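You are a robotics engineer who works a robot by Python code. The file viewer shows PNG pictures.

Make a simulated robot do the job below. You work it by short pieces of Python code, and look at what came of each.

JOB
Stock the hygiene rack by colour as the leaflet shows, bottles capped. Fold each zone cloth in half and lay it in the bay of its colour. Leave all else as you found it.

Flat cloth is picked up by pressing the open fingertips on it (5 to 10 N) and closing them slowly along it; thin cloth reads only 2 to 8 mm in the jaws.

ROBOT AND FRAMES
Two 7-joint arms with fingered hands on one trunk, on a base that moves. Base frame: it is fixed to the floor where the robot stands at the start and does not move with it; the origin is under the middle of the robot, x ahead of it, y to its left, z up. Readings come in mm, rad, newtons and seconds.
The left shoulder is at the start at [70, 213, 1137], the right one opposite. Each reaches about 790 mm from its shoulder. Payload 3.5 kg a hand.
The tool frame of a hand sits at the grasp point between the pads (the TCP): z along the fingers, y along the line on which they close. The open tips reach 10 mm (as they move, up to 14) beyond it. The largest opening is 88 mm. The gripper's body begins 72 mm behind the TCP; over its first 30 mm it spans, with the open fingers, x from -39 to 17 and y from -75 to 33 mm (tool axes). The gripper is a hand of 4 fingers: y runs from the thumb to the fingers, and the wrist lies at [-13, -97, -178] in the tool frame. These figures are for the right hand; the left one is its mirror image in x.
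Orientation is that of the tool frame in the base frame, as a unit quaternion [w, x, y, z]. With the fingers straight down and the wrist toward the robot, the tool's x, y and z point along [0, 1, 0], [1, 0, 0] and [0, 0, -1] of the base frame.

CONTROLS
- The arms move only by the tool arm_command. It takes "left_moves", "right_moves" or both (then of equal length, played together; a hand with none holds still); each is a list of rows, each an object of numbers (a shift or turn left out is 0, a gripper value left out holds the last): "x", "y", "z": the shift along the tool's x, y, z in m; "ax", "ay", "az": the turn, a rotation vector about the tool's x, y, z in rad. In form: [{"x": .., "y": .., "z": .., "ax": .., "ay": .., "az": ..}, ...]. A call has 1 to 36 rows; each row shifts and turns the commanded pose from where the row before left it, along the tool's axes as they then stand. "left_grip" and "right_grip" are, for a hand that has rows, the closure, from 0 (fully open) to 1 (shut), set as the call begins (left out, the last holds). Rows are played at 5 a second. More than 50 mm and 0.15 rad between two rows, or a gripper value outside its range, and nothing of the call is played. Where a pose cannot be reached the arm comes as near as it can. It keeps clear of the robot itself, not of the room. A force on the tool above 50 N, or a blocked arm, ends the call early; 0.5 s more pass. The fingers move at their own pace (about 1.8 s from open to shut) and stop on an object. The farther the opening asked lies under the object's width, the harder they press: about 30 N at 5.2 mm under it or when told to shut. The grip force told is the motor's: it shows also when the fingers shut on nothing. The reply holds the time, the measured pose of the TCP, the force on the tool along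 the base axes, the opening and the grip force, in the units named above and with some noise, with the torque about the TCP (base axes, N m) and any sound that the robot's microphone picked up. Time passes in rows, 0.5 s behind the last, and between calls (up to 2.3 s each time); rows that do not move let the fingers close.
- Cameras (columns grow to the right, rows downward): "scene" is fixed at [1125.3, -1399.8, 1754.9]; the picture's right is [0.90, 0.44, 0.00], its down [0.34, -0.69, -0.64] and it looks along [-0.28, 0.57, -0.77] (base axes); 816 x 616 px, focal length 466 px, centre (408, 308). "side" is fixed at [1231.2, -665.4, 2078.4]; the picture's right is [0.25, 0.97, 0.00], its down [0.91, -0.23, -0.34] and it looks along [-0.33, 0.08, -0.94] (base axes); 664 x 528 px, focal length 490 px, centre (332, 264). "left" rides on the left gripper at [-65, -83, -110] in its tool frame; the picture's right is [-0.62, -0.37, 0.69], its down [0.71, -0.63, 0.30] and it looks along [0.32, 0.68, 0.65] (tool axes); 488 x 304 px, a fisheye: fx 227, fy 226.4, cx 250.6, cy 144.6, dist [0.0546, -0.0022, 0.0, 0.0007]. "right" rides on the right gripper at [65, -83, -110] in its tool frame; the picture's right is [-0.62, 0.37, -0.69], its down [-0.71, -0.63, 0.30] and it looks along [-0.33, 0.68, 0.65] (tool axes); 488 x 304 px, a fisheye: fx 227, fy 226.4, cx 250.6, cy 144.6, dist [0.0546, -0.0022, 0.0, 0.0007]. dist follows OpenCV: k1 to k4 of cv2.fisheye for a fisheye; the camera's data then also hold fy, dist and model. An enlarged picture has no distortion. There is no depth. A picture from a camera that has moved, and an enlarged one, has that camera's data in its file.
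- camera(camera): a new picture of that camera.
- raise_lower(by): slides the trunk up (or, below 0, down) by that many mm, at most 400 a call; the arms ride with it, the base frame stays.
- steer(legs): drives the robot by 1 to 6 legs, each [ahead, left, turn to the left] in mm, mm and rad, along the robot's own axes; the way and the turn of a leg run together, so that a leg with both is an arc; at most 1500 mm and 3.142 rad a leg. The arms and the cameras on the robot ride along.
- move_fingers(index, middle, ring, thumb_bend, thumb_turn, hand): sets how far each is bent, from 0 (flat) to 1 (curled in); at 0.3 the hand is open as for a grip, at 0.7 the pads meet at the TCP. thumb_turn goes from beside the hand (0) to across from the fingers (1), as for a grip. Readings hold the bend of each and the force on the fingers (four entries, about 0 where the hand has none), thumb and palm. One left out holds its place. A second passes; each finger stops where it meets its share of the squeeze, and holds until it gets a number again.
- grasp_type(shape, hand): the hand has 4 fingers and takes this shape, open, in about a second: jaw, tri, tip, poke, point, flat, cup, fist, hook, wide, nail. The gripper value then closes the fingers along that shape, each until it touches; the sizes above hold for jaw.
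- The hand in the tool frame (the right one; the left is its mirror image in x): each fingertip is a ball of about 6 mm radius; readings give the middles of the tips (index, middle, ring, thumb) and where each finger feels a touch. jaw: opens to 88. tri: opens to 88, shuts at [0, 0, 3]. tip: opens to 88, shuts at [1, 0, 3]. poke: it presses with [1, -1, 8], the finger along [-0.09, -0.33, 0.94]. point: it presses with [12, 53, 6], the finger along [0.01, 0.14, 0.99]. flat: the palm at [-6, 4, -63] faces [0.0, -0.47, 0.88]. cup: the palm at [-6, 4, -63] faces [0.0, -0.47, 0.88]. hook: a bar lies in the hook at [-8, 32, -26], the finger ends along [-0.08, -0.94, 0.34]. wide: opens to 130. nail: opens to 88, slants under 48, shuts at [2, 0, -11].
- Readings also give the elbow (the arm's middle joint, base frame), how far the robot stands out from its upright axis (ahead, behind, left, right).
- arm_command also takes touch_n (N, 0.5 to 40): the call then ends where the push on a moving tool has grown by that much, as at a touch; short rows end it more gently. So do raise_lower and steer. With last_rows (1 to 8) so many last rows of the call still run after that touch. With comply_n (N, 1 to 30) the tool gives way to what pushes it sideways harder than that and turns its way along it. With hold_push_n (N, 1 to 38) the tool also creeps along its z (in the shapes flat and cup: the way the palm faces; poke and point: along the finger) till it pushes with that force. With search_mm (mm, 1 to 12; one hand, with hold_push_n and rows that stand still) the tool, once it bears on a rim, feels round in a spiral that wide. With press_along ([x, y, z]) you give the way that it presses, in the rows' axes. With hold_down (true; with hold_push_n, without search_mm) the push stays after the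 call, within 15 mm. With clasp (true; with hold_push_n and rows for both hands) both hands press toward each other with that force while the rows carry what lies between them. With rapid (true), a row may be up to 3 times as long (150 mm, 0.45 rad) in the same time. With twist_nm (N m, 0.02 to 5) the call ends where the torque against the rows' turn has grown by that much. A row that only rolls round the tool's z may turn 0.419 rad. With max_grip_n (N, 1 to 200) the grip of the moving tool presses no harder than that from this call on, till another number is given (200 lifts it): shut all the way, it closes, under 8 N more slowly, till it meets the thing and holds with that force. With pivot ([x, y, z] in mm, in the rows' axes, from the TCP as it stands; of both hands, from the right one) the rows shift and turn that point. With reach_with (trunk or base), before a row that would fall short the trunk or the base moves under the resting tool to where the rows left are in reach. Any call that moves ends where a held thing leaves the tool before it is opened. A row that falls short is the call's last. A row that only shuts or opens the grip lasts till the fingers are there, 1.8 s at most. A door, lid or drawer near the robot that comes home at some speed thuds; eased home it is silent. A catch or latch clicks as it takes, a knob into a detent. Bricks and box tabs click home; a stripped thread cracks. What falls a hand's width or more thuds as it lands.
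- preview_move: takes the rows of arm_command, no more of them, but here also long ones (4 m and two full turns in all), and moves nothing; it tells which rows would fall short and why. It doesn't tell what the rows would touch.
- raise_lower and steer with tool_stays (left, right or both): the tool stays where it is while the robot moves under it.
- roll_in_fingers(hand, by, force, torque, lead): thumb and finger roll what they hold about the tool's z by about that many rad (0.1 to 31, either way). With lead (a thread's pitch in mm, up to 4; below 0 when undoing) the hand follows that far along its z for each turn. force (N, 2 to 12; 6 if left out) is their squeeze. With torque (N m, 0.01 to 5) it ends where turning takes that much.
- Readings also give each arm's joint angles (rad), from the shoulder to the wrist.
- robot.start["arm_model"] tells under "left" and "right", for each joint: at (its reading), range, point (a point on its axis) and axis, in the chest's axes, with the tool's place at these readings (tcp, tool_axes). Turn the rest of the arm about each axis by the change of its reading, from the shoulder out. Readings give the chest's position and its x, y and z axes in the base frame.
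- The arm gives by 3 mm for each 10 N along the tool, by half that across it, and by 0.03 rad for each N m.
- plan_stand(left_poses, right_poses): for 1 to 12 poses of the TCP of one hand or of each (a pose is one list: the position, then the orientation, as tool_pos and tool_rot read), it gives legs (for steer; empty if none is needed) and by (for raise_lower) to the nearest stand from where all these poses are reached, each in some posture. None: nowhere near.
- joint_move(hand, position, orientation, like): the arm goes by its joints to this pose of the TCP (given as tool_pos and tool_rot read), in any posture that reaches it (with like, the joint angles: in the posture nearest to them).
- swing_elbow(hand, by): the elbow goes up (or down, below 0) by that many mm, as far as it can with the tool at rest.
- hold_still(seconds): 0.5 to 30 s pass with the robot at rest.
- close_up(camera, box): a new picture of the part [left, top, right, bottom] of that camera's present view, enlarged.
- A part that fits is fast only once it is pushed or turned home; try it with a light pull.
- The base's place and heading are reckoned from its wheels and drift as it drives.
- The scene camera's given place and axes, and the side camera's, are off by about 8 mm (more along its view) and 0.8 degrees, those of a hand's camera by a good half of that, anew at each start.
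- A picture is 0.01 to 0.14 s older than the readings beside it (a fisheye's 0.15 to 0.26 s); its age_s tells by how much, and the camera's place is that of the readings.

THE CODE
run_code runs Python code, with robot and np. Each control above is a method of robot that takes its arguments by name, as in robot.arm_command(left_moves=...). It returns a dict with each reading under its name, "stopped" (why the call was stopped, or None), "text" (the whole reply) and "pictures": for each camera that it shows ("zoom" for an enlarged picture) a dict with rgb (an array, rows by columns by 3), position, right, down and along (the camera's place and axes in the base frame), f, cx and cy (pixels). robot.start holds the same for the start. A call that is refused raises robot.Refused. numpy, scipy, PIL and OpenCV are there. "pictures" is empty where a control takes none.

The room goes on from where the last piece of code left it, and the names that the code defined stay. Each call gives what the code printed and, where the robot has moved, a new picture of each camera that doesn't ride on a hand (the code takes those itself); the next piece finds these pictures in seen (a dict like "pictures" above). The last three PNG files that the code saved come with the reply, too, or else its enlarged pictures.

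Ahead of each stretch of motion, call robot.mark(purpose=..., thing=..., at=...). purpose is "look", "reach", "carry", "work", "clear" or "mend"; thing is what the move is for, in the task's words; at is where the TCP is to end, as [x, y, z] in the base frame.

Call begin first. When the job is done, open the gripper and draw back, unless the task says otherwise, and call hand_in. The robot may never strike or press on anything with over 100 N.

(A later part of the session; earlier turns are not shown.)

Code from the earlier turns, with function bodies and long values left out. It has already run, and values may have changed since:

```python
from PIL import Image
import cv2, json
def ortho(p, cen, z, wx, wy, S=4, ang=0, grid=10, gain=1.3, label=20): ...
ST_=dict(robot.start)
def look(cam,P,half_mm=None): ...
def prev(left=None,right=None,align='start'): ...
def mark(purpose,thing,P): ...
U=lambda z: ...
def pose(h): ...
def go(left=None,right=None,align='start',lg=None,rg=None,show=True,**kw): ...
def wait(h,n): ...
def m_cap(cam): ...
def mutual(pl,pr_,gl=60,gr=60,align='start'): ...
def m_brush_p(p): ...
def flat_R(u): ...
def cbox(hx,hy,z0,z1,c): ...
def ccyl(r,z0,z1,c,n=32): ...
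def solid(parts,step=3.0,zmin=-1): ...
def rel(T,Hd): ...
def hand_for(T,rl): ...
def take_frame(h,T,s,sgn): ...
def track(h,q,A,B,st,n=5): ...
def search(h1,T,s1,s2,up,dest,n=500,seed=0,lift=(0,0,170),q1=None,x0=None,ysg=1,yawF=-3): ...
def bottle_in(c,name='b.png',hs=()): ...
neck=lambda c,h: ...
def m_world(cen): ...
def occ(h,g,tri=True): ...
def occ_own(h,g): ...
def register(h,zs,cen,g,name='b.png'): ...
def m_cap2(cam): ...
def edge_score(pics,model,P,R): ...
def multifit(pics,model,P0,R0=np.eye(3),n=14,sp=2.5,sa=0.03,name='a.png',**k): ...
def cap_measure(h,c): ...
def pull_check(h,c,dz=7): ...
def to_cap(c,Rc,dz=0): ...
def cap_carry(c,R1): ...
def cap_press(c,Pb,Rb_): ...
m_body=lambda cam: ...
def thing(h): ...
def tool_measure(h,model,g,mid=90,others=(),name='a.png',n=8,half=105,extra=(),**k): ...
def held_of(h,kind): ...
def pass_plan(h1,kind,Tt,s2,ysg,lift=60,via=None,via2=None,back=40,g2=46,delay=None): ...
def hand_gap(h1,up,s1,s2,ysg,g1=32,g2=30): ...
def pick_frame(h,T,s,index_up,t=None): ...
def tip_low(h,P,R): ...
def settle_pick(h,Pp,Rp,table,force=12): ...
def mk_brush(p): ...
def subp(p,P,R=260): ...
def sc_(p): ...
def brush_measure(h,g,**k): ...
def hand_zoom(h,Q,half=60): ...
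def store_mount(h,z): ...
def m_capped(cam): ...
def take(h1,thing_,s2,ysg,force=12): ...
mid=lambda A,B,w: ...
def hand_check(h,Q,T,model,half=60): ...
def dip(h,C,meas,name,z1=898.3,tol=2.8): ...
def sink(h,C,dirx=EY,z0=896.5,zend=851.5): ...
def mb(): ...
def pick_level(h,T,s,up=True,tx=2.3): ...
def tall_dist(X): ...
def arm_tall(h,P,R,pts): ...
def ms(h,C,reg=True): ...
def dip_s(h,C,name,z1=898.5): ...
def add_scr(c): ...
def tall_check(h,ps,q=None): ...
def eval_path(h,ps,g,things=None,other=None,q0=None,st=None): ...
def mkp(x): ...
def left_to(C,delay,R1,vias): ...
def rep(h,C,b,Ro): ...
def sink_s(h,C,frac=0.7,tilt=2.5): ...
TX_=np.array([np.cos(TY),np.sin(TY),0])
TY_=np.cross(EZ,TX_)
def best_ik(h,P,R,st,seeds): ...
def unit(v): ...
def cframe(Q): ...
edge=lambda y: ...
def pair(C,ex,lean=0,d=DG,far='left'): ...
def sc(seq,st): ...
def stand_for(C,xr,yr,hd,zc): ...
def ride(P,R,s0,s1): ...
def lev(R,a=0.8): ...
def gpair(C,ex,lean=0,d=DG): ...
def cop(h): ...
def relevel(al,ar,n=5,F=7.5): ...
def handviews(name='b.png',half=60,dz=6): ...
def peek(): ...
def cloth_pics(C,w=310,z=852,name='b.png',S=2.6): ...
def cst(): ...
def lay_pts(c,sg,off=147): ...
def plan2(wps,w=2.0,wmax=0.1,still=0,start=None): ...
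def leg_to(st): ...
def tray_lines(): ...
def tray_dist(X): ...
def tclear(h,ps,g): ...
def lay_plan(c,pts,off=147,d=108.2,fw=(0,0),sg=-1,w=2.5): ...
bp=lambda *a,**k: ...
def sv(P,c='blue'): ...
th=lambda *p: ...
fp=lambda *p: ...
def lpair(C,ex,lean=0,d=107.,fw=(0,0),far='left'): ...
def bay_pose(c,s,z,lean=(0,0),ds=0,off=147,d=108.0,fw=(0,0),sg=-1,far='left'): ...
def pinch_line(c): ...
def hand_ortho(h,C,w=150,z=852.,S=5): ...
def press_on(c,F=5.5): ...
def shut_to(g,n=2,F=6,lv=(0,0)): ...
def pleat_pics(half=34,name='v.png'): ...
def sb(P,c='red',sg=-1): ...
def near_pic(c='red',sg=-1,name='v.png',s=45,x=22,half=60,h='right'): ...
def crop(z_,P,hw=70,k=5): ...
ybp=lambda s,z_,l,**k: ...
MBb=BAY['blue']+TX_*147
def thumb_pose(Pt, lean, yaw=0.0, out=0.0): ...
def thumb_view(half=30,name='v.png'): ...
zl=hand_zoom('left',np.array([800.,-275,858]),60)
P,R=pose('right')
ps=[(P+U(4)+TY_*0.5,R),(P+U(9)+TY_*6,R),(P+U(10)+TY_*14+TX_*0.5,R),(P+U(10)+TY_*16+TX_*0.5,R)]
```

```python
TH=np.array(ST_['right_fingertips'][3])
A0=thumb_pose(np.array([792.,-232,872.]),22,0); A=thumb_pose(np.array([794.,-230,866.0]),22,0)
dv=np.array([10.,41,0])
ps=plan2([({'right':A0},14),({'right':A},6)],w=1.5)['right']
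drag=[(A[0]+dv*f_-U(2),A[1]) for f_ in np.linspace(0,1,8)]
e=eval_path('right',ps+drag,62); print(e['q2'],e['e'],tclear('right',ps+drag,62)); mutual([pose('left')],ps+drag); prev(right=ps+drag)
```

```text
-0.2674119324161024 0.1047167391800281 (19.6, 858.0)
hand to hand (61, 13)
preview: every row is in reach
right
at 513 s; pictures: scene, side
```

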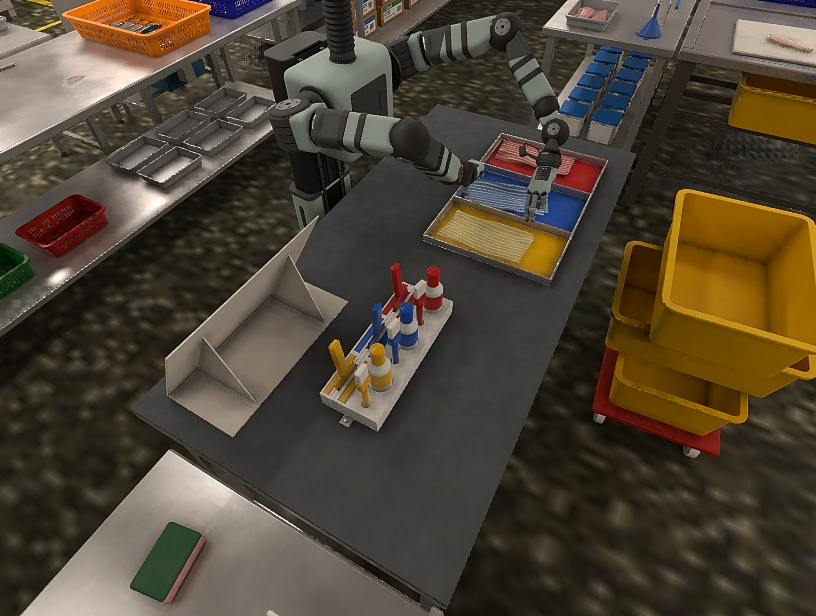

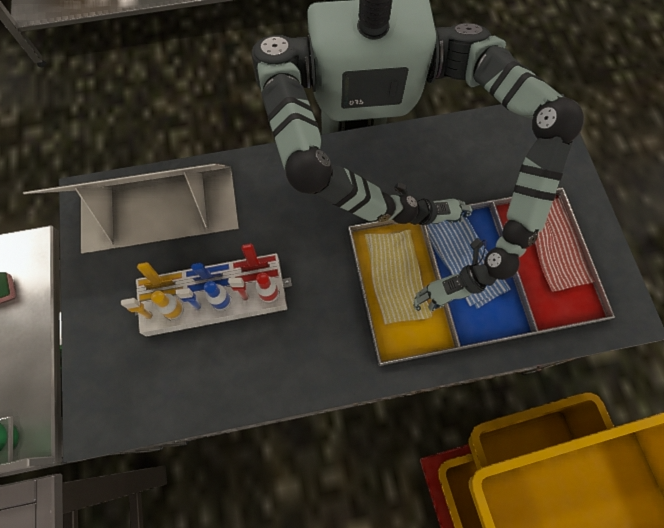

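```python
A0=thumb_pose(np.array([793.,-231,877.]),22,0)
ps=plan2([({'right':A0},14),({'right':A},6)],w=1.4)['right']
mark('mend','blue cloth',A[0]+dv); r=go(right=ps)
r=go(right=wait('right',3),hold_push_n=2); cst()
P,R=pose('right')
if r['stopped'] is None:
    fs=np.array([0.04,0.16,0.32,0.5,0.68,0.84,0.96,1.0])
    r=go(right=[(P+dv*f_,R) for f_ in fs],hold_push_n=2); cst()
T,zr,zs,zd,c1,c2=thumb_view(70)
a,b=cloth_pics(MBb,w=330,z=856,S=2.3)
```

```text
t 514.6 stopped: None {}
   right at [ 795.9 -195.1  882.1] off [-0.2  1.4  0.7] 0.41 deg F [0.0, -0.5, -0.2] gap 61.4 ff [0.1, 0.0, 0.1, 0.0, 0.0, 0.0] elbow [ 728.8 -569.2 1200.1] q [1.679, -0.171, 0.792, 1.501, -0.255, -0.072, -1.428]
t 515.5 stopped: None {}
   right at [ 796.  -194.2  879.8] off [ 0.1  0.9 -2.3] 0.26 deg F [-0.1, 0.0, 0.5] gap 61.4 ff [0.0, 0.0, 0.1, 0.1, 0.1, 0.0] elbow [ 732.6 -566.9 1198. ] q [1.672, -0.175, 0.789, 1.492, -0.258, -0.072, -1.431]
left meanF [0.19, 0.07, 0.07] T [0.01, 0.02, 0.05] cop -10.0 tips [[-6.9, 37.2, 4.8], [7.1, 36.8, 3.1], [-0.1, -38.4, 2.6]] grip 0.1
right meanF [-0.09, 0.08, -0.03] T [-0.08, 0.0, 0.02] cop -80.0 tips [[8.3, 37.1, 3.0], [-6.6, 36.7, 3.1], [0.2, -37.9, 1.8]] grip 0.0
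t 517.4 stopped: None {}
   right at [ 805.5 -152.4  880.5] off [-0.5  0.8  0.6] 0.58 deg F [0.2, 0.7, 1.0] gap 61.4 ff [0.0, 0.0, 0.1, 0.1, 0.0, 0.0] elbow [ 723.  -531.4 1186.4] q [1.63, -0.288, 0.817, 1.33, -0.218, -0.103, -1.375]
left meanF [0.19, 0.07, 0.07] T [0.0, 0.04, 0.01] cop -0.0 tips [[-6.9, 37.2, 4.8], [7.1, 36.8, 3.1], [-0.1, -38.4, 2.6]] grip 0.1
right meanF [-0.09, 0.08, -0.03] T [-0.03, 0.03, -0.02] cop -30.0 tips [[8.3, 37.1, 3.0], [-6.6, 36.7, 3.1], [0.2, -37.9, 1.8]] grip 0.1
thumb [ 803.3 -186.8  864.5]
at 517 s; pictures: scene, side, a.png, v.png, b.png
```

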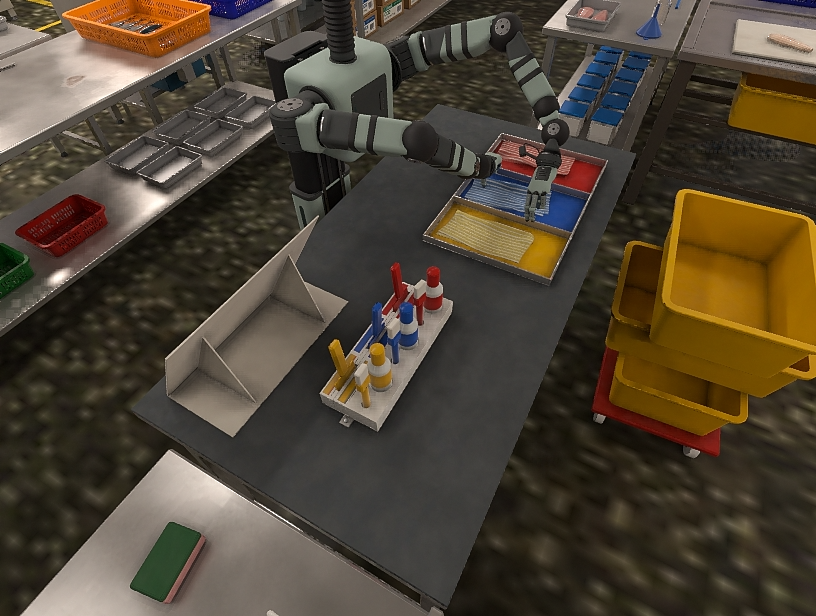

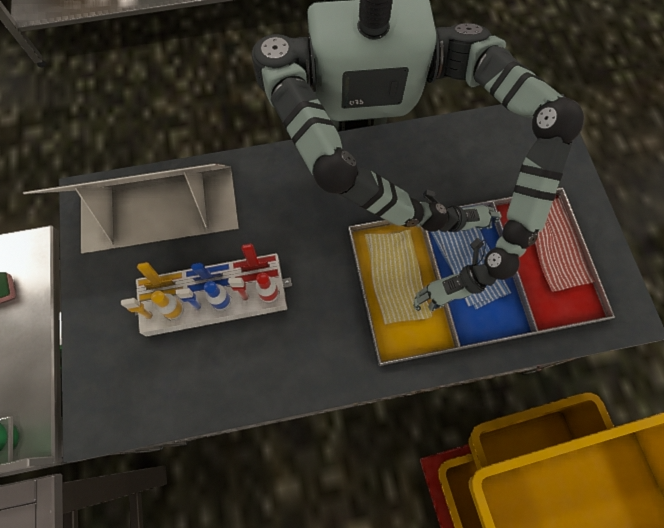

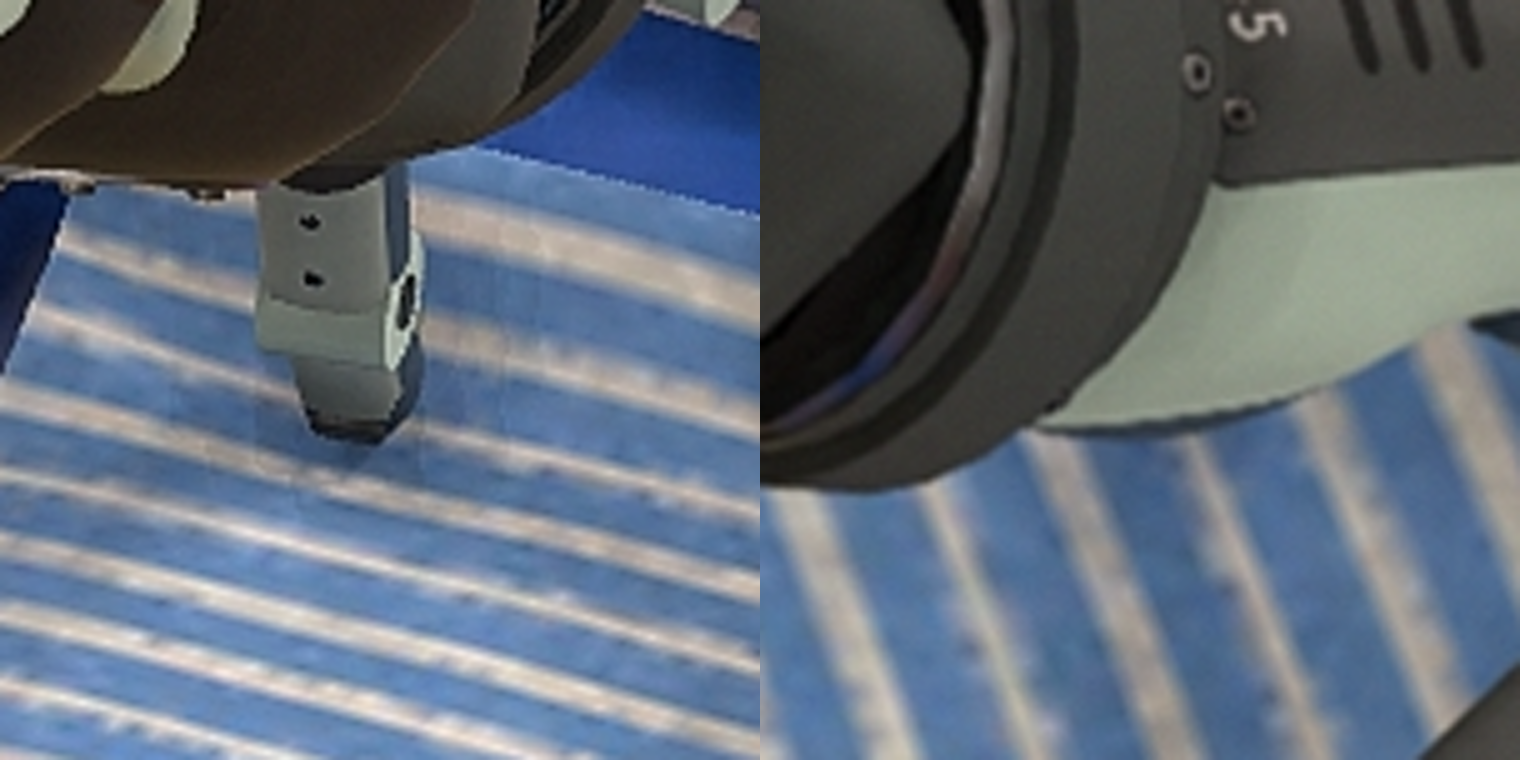

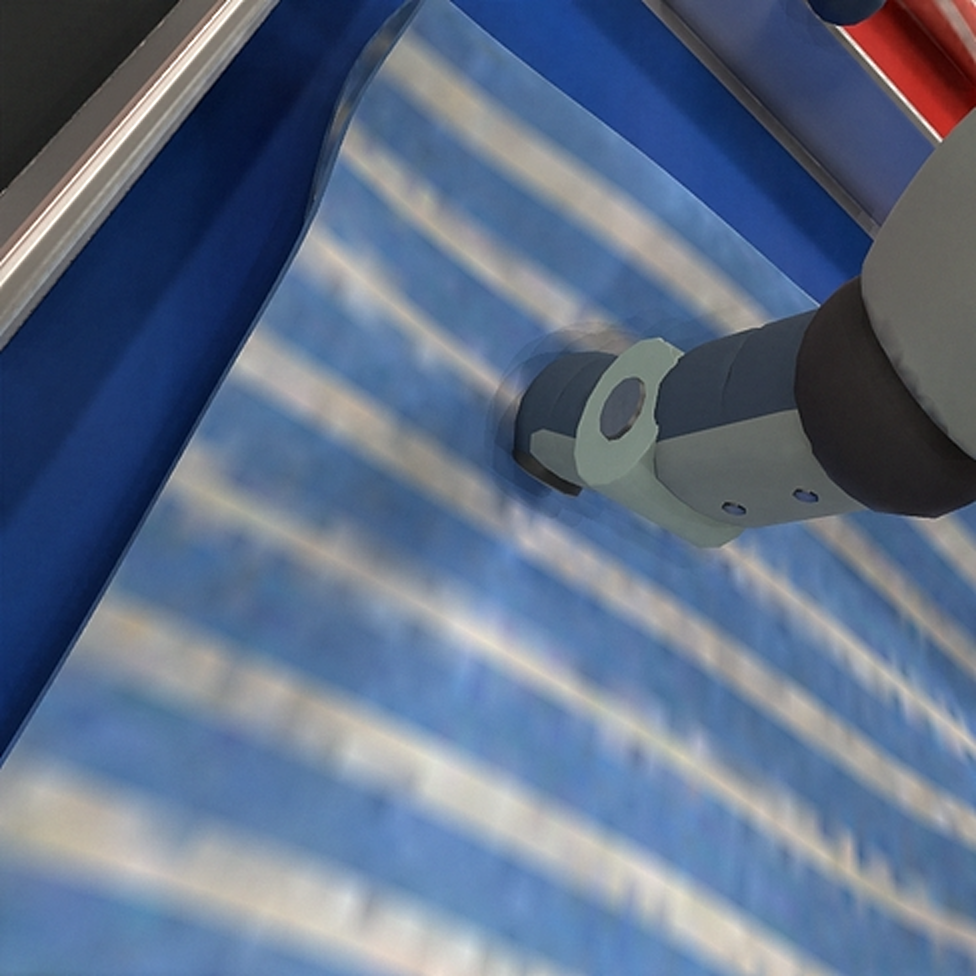

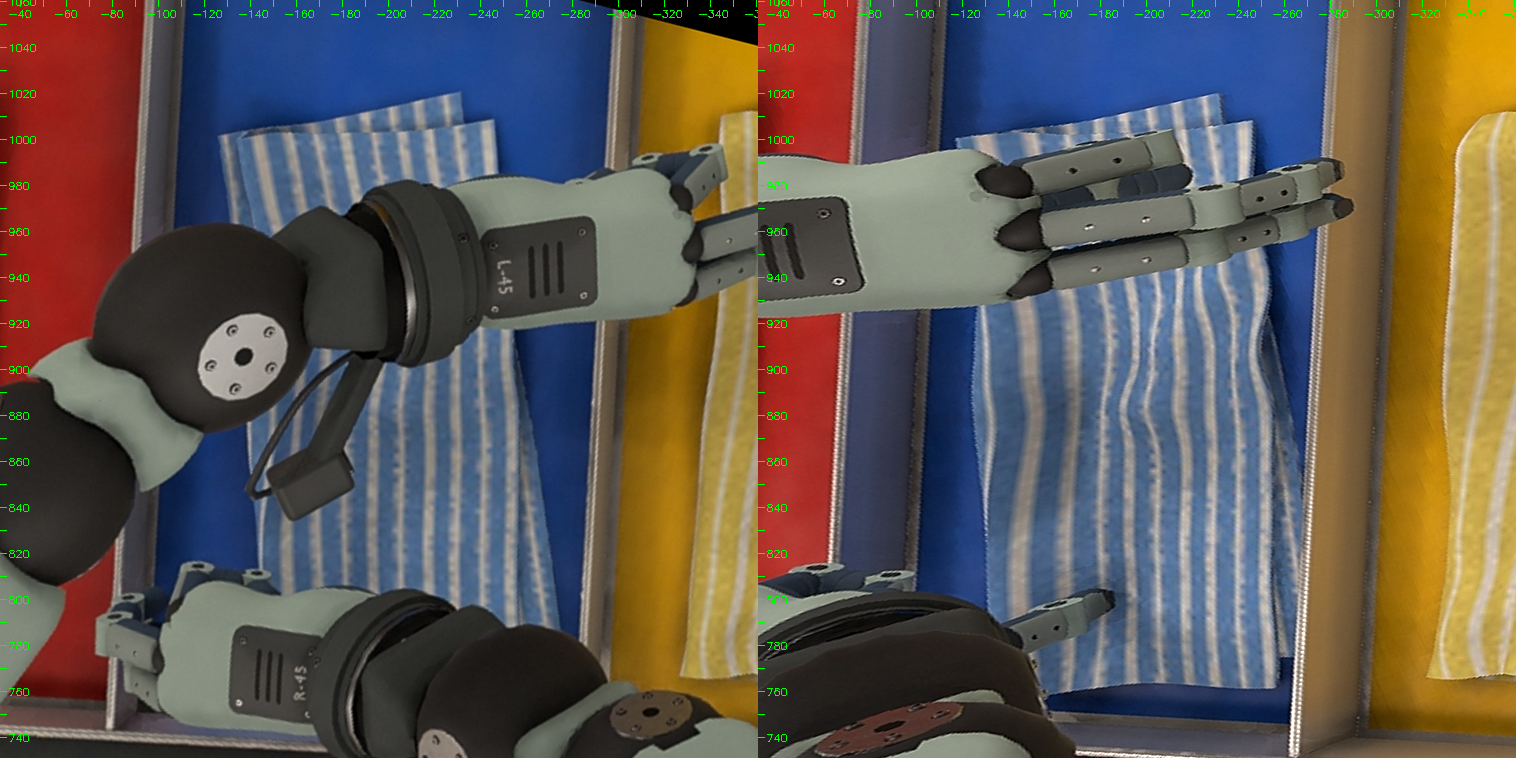

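```python
zr=hand_zoom('right',np.array([778.,-262,856]),38)
Image.fromarray(cv2.resize(np.clip(zr['rgb']*1.4,0,255).astype(np.uint8),None,fx=2,fy=2,interpolation=cv2.INTER_CUBIC)).save('v.png')
zs=look('scene',np.array([778.,-262,856]),40)
Image.fromarray(np.hstack([ortho(q,np.array([785.,-255]),856,90,110,S=6.5,gain=1.4,grid=5,label=10) for q in (zs,zr)])).save('b.png')
```

```text
at 517 s; pictures: v.png, b.png
```

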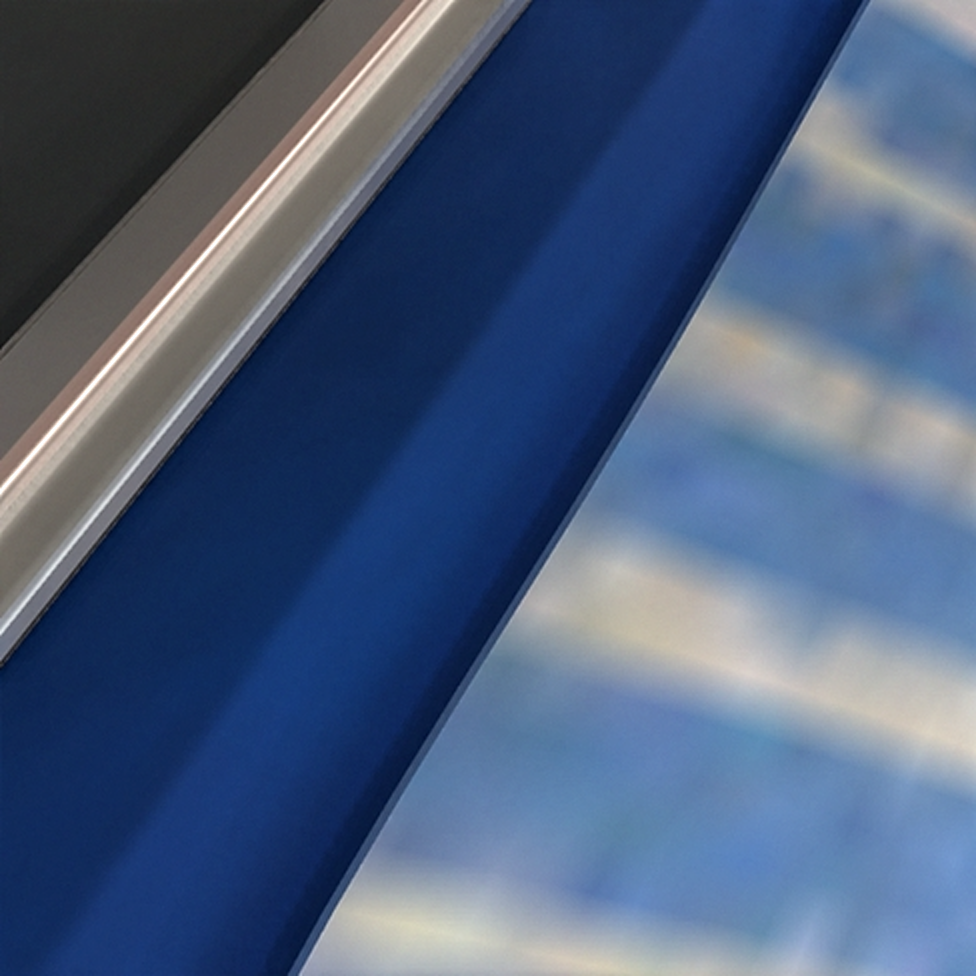

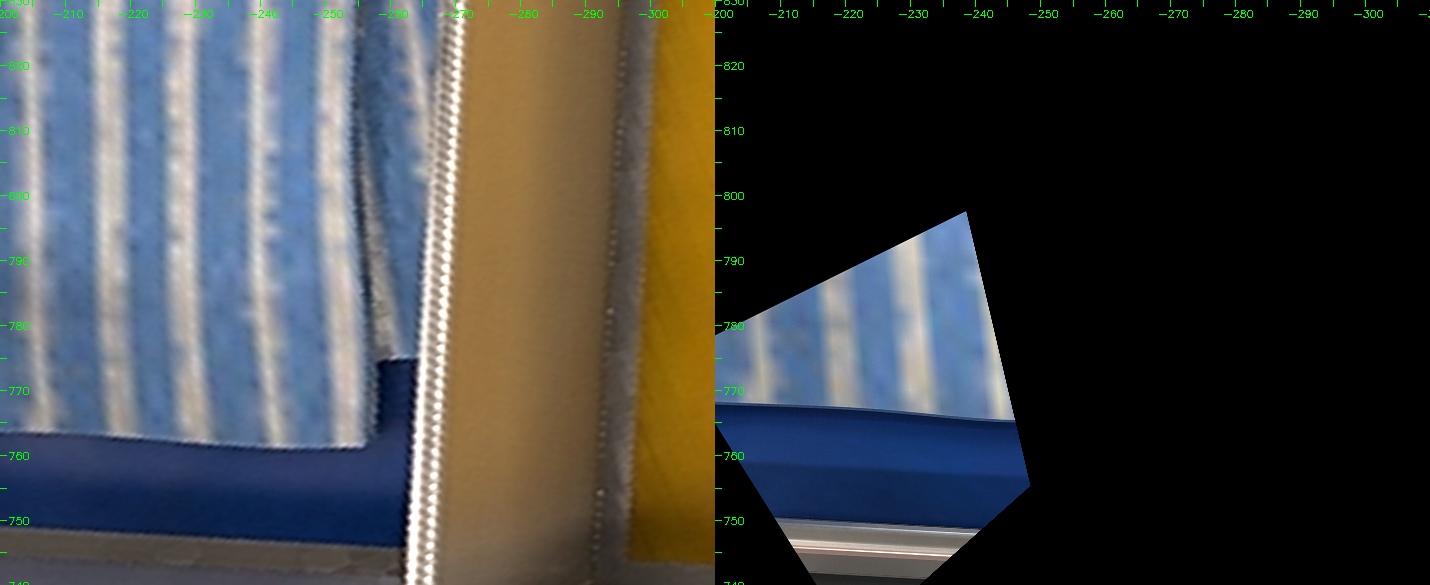

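```python
TH=np.array(ST_['right_fingertips'][3]); P,R=pose('right')
A1=thumb_pose(np.array([772.,-236,875.]),20,0); A=thumb_pose(np.array([770.8,-240.5,863.2]),20,0)
ps=plan2([({'right':(P+U(12),R)},8),({'right':A1},16),({'right':A},6)],w=1.4)['right']; print(len(ps),tclear('right',ps,62))
mark('mend','blue cloth',A[0]-TY_*31); r=go(right=ps)
r=go(right=wait('right',3),hold_push_n=2); cst()
T,zr,zs,zd,c1,c2=thumb_view(50)
```

```text
9 (16.7, 857.2)
t 519.5 stopped: None {}
   right at [ 773.4 -205.9  877.8] off [ 1.5 -1.1 -0. ] 0.33 deg F [-0.6, -0.1, 2.2] gap 60.9 ff [0.0, 0.1, 0.0, 0.1, 0.0, 0.1] elbow [ 729.2 -572.  1210.9] q [1.723, -0.162, 0.764, 1.614, -0.26, 0.005, -1.428]
t 520.6 stopped: None {}
   right at [ 774.3 -207.   878.6] off [ 1.  -1.   0.8] 0.14 deg F [1.4, 0.4, 4.5] gap 65.3 ff [0.0, 0.1, 0.0, 0.0, 0.0, 0.0] elbow [ 728.8 -569.6 1216.1] q [1.724, -0.164, 0.764, 1.614, -0.257, 0.005, -1.424]
left meanF [0.18, 0.13, 0.04] T [0.05, 0.02, 0.01] cop -50.0 tips [[-6.9, 37.2, 4.8], [7.1, 36.8, 3.1], [-0.1, -38.4, 2.6]] grip 0.0
right meanF [-0.29, 0.22, 2.17] T [-0.13, 0.02, -0.01] cop -59.9 tips [[8.3, 37.1, 3.0], [-6.6, 36.7, 3.1], [0.6, -38.0, 2.7]] grip 0.0
thumb [ 771.9 -241.6  863. ]
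at 521 s; pictures: scene, side, a.png, v.png
```

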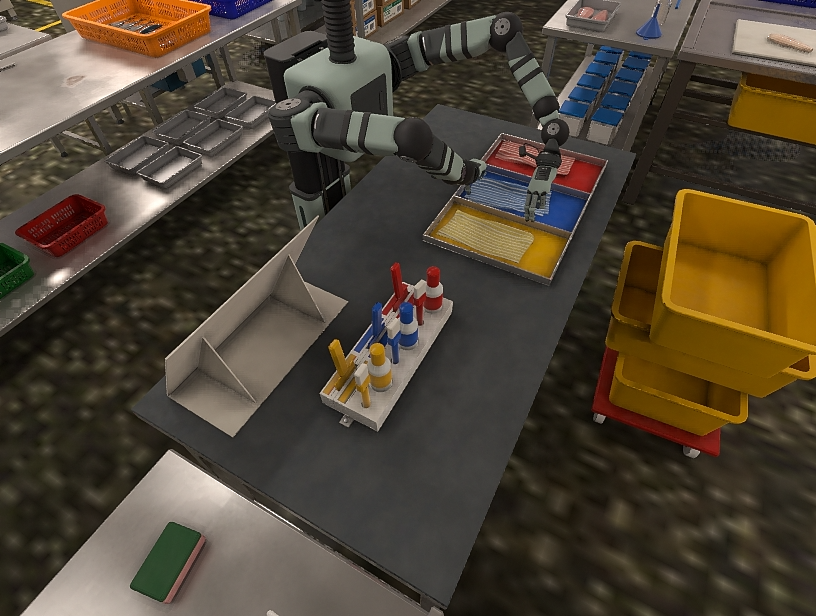

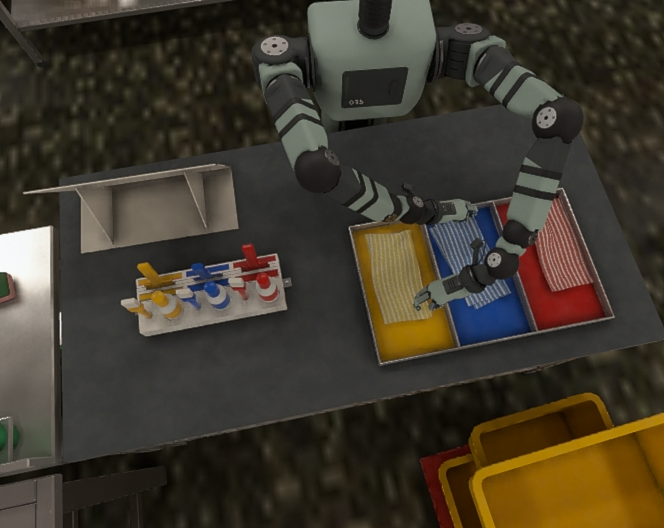

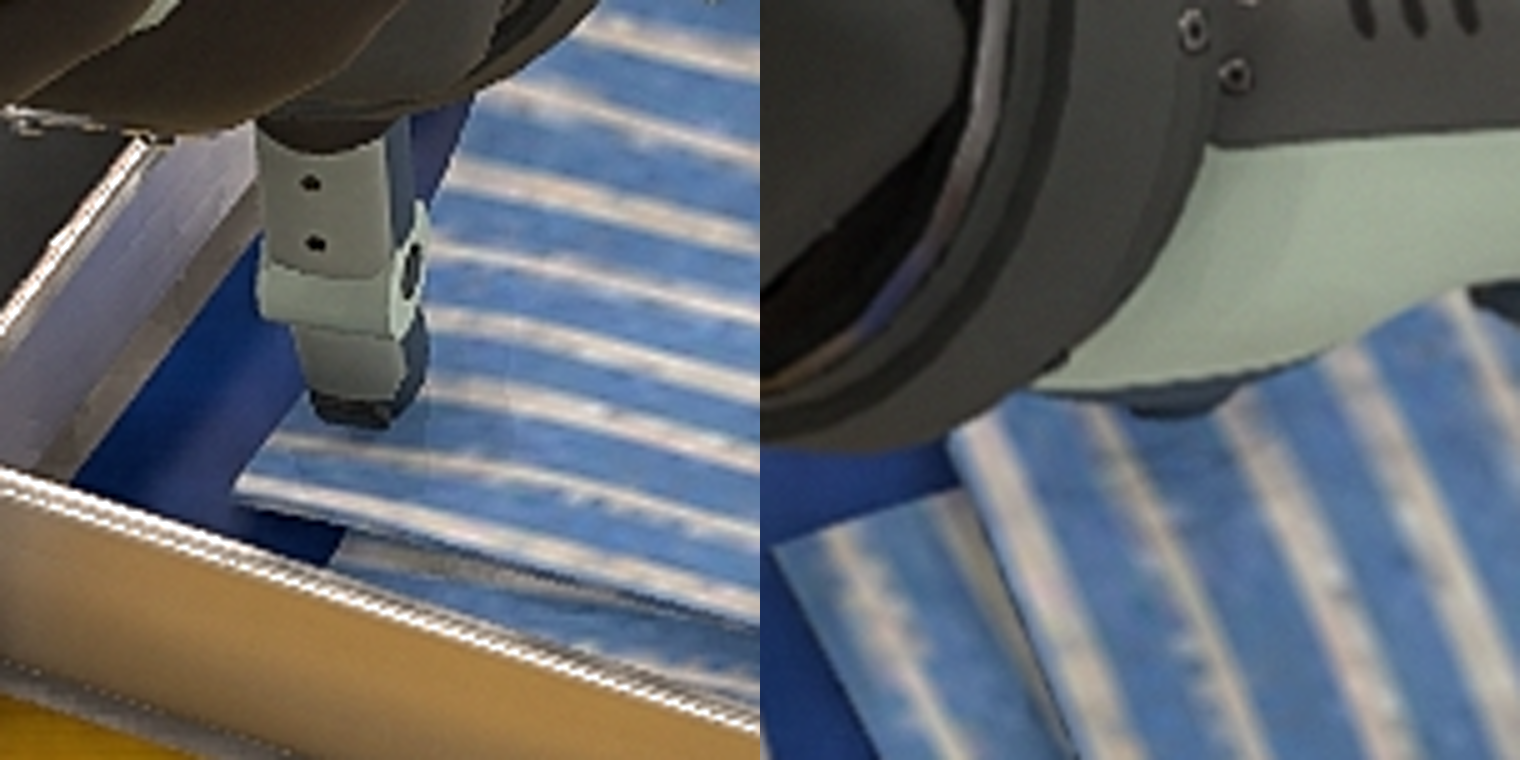

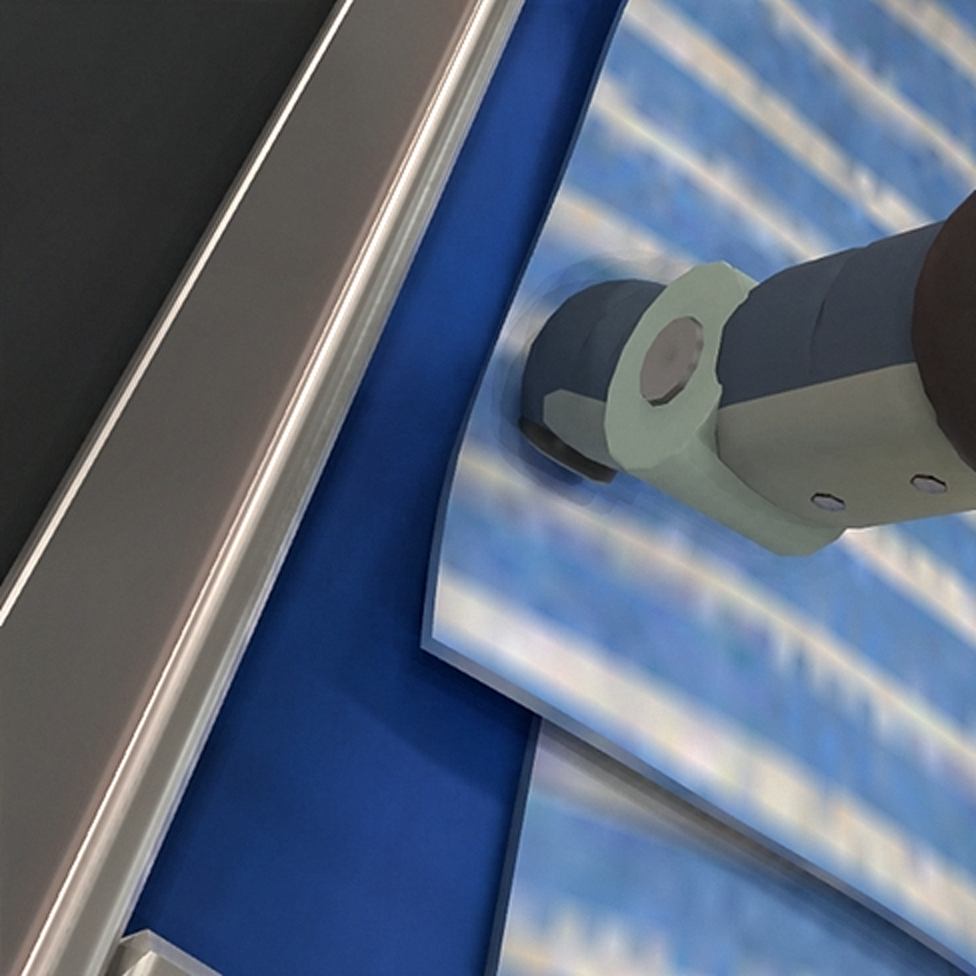

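```python
P,R=pose('right')
ps=[(P-TY_*d_+U(0.4),R) for d_ in (1.5,5,9,13,17,21,25,28,30,30)]
r=go(right=ps,hold_push_n=1.5); cst()
T,zr,zs,zd,c1,c2=thumb_view(50)
a,b=cloth_pics(MBb,w=330,z=856,S=2.3)
```

```text
t 522.8 stopped: None {}
   right at [ 772.5 -236.7  878.5] off [-0.2  0.3 -0.5] 0.30 deg F [0.7, 0.7, 6.9] gap 62.8 ff [0.0, 0.0, 0.1, 0.0, 0.0, 0.1] elbow [ 727.6 -594.4 1218.1] q [1.749, -0.093, 0.724, 1.689, -0.293, 0.003, -1.464]
left meanF [0.18, 0.13, 0.04] T [0.01, -0.03, -0.03] cop -10.0 tips [[-6.9, 37.2, 4.8], [7.1, 36.8, 3.1], [-0.1, -38.4, 2.6]] grip 0.1
right meanF [-0.29, 0.22, 2.17] T [-0.2, 0.03, -0.01] cop -92.2 tips [[8.3, 37.1, 3.0], [-6.6, 36.7, 3.1], [-0.2, -37.7, 1.9]] grip 0.1
thumb [ 770.9 -271.4  863.9]
at 523 s; pictures: scene, side, a.png, v.png, b.png
```

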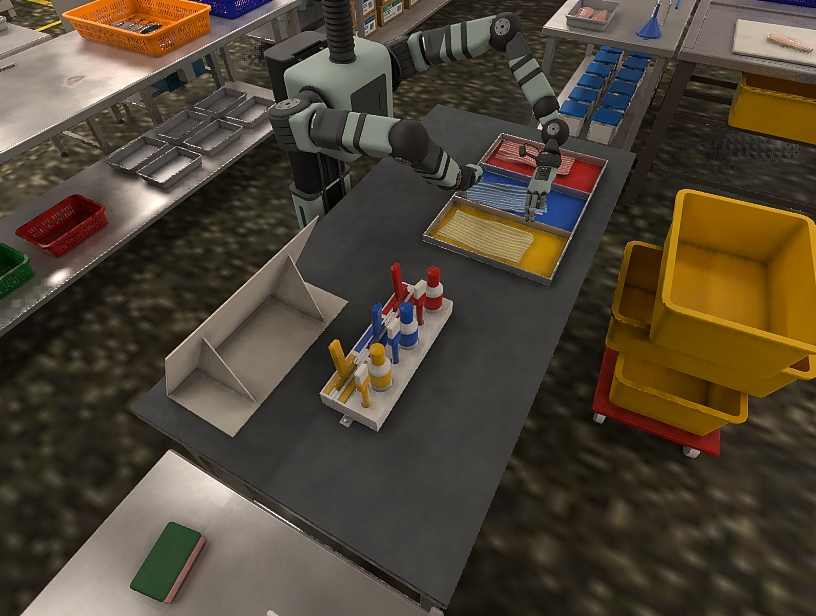

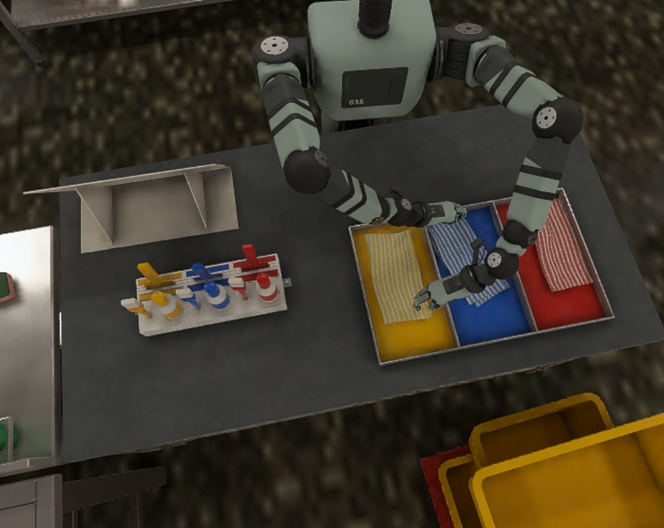

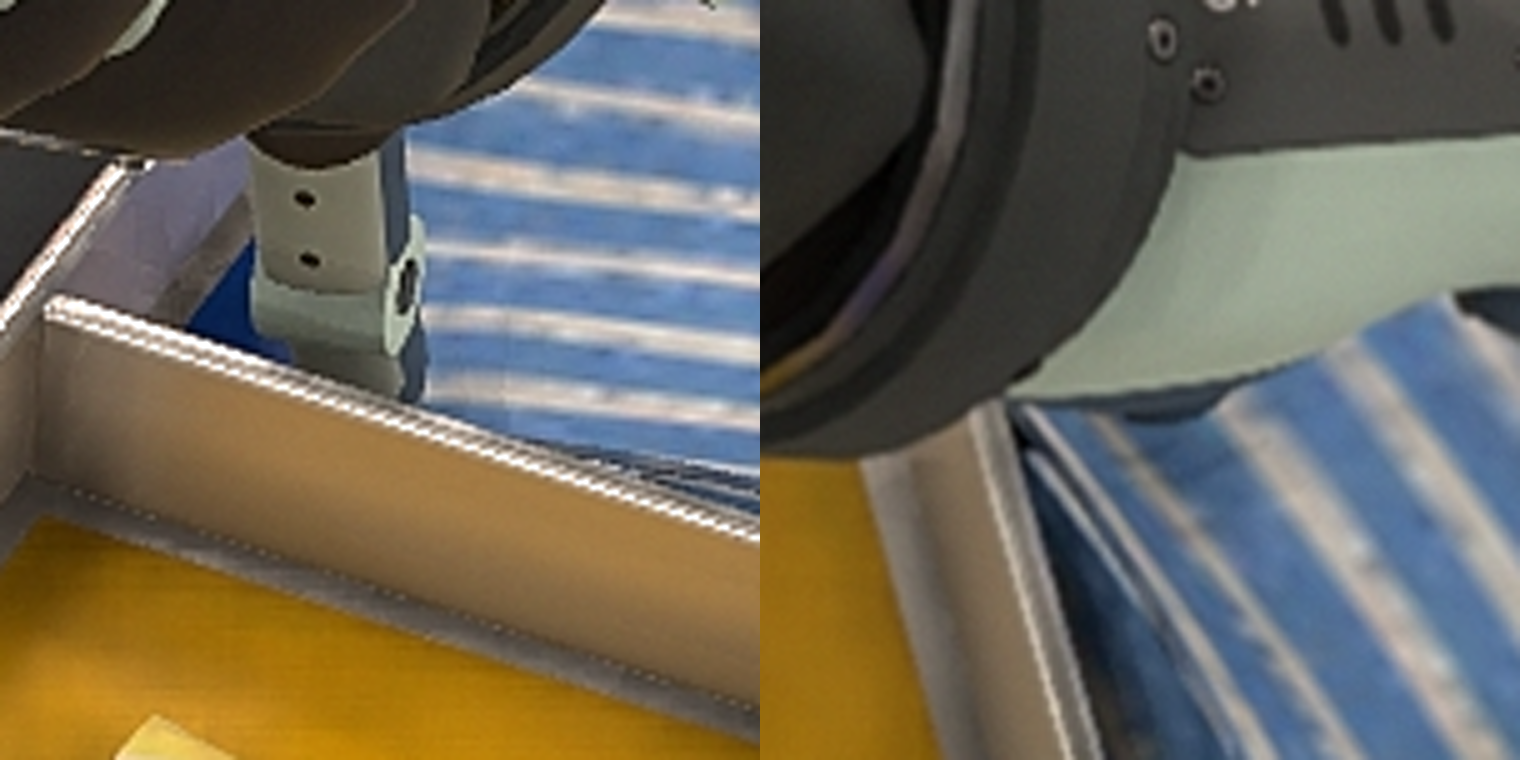

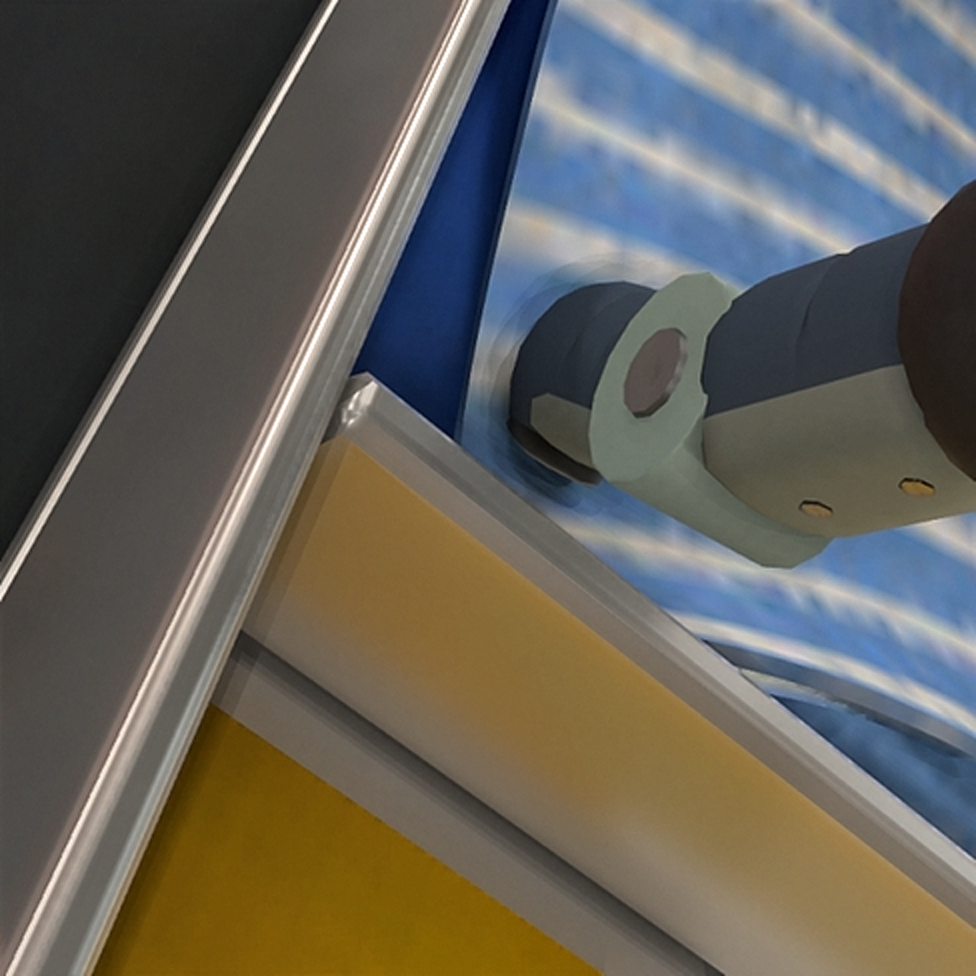

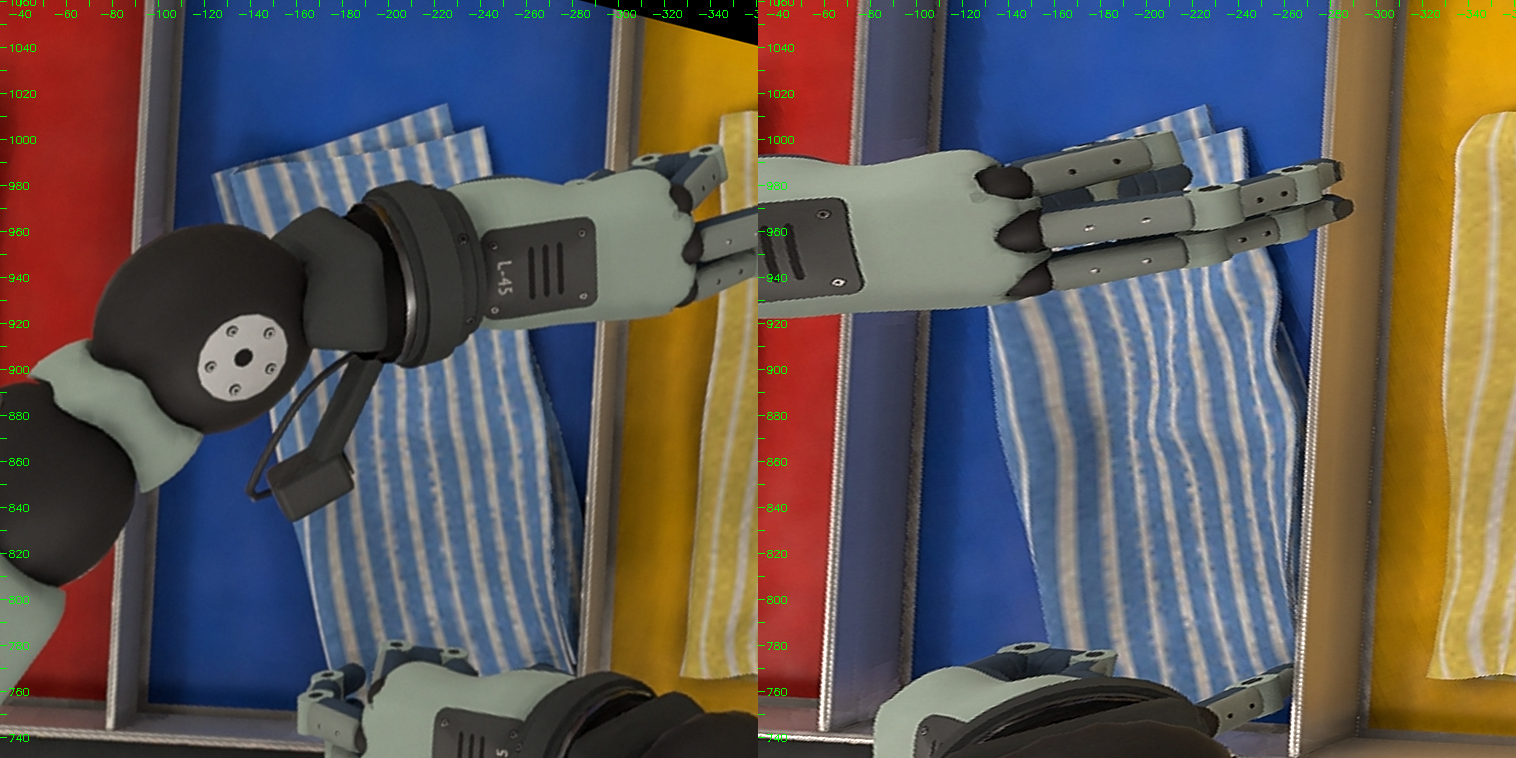

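```python
P,R=pose('right')
ps=[(P+U(4),R),(P+U(10)+TY_*3,R),(P+U(13)+TY_*7,R),(P+U(13)+TY_*8,R)]
mark('mend','blue cloth',ps[-1][0]); r=go(right=ps)
T,zr,zs,zd,c1,c2=thumb_view(55)
a,b=cloth_pics(MBb,w=330,z=856,S=2.3)
```

```text
t 523.9 stopped: None {}
   right at [ 772.8 -228.4  890.7] off [-0.4  0.8 -2.2] 0.19 deg F [-0.9, -0.3, 0.1] gap 60.8 ff [0.0, 0.0, 0.0, 0.0, 0.0, 0.0] elbow [ 730.5 -587.8 1230.4] q [1.777, -0.105, 0.747, 1.695, -0.279, 0.005, -1.433]
thumb [ 771.2 -263.2  876.1]
at 524 s; pictures: scene, side, a.png, v.png, b.png
```

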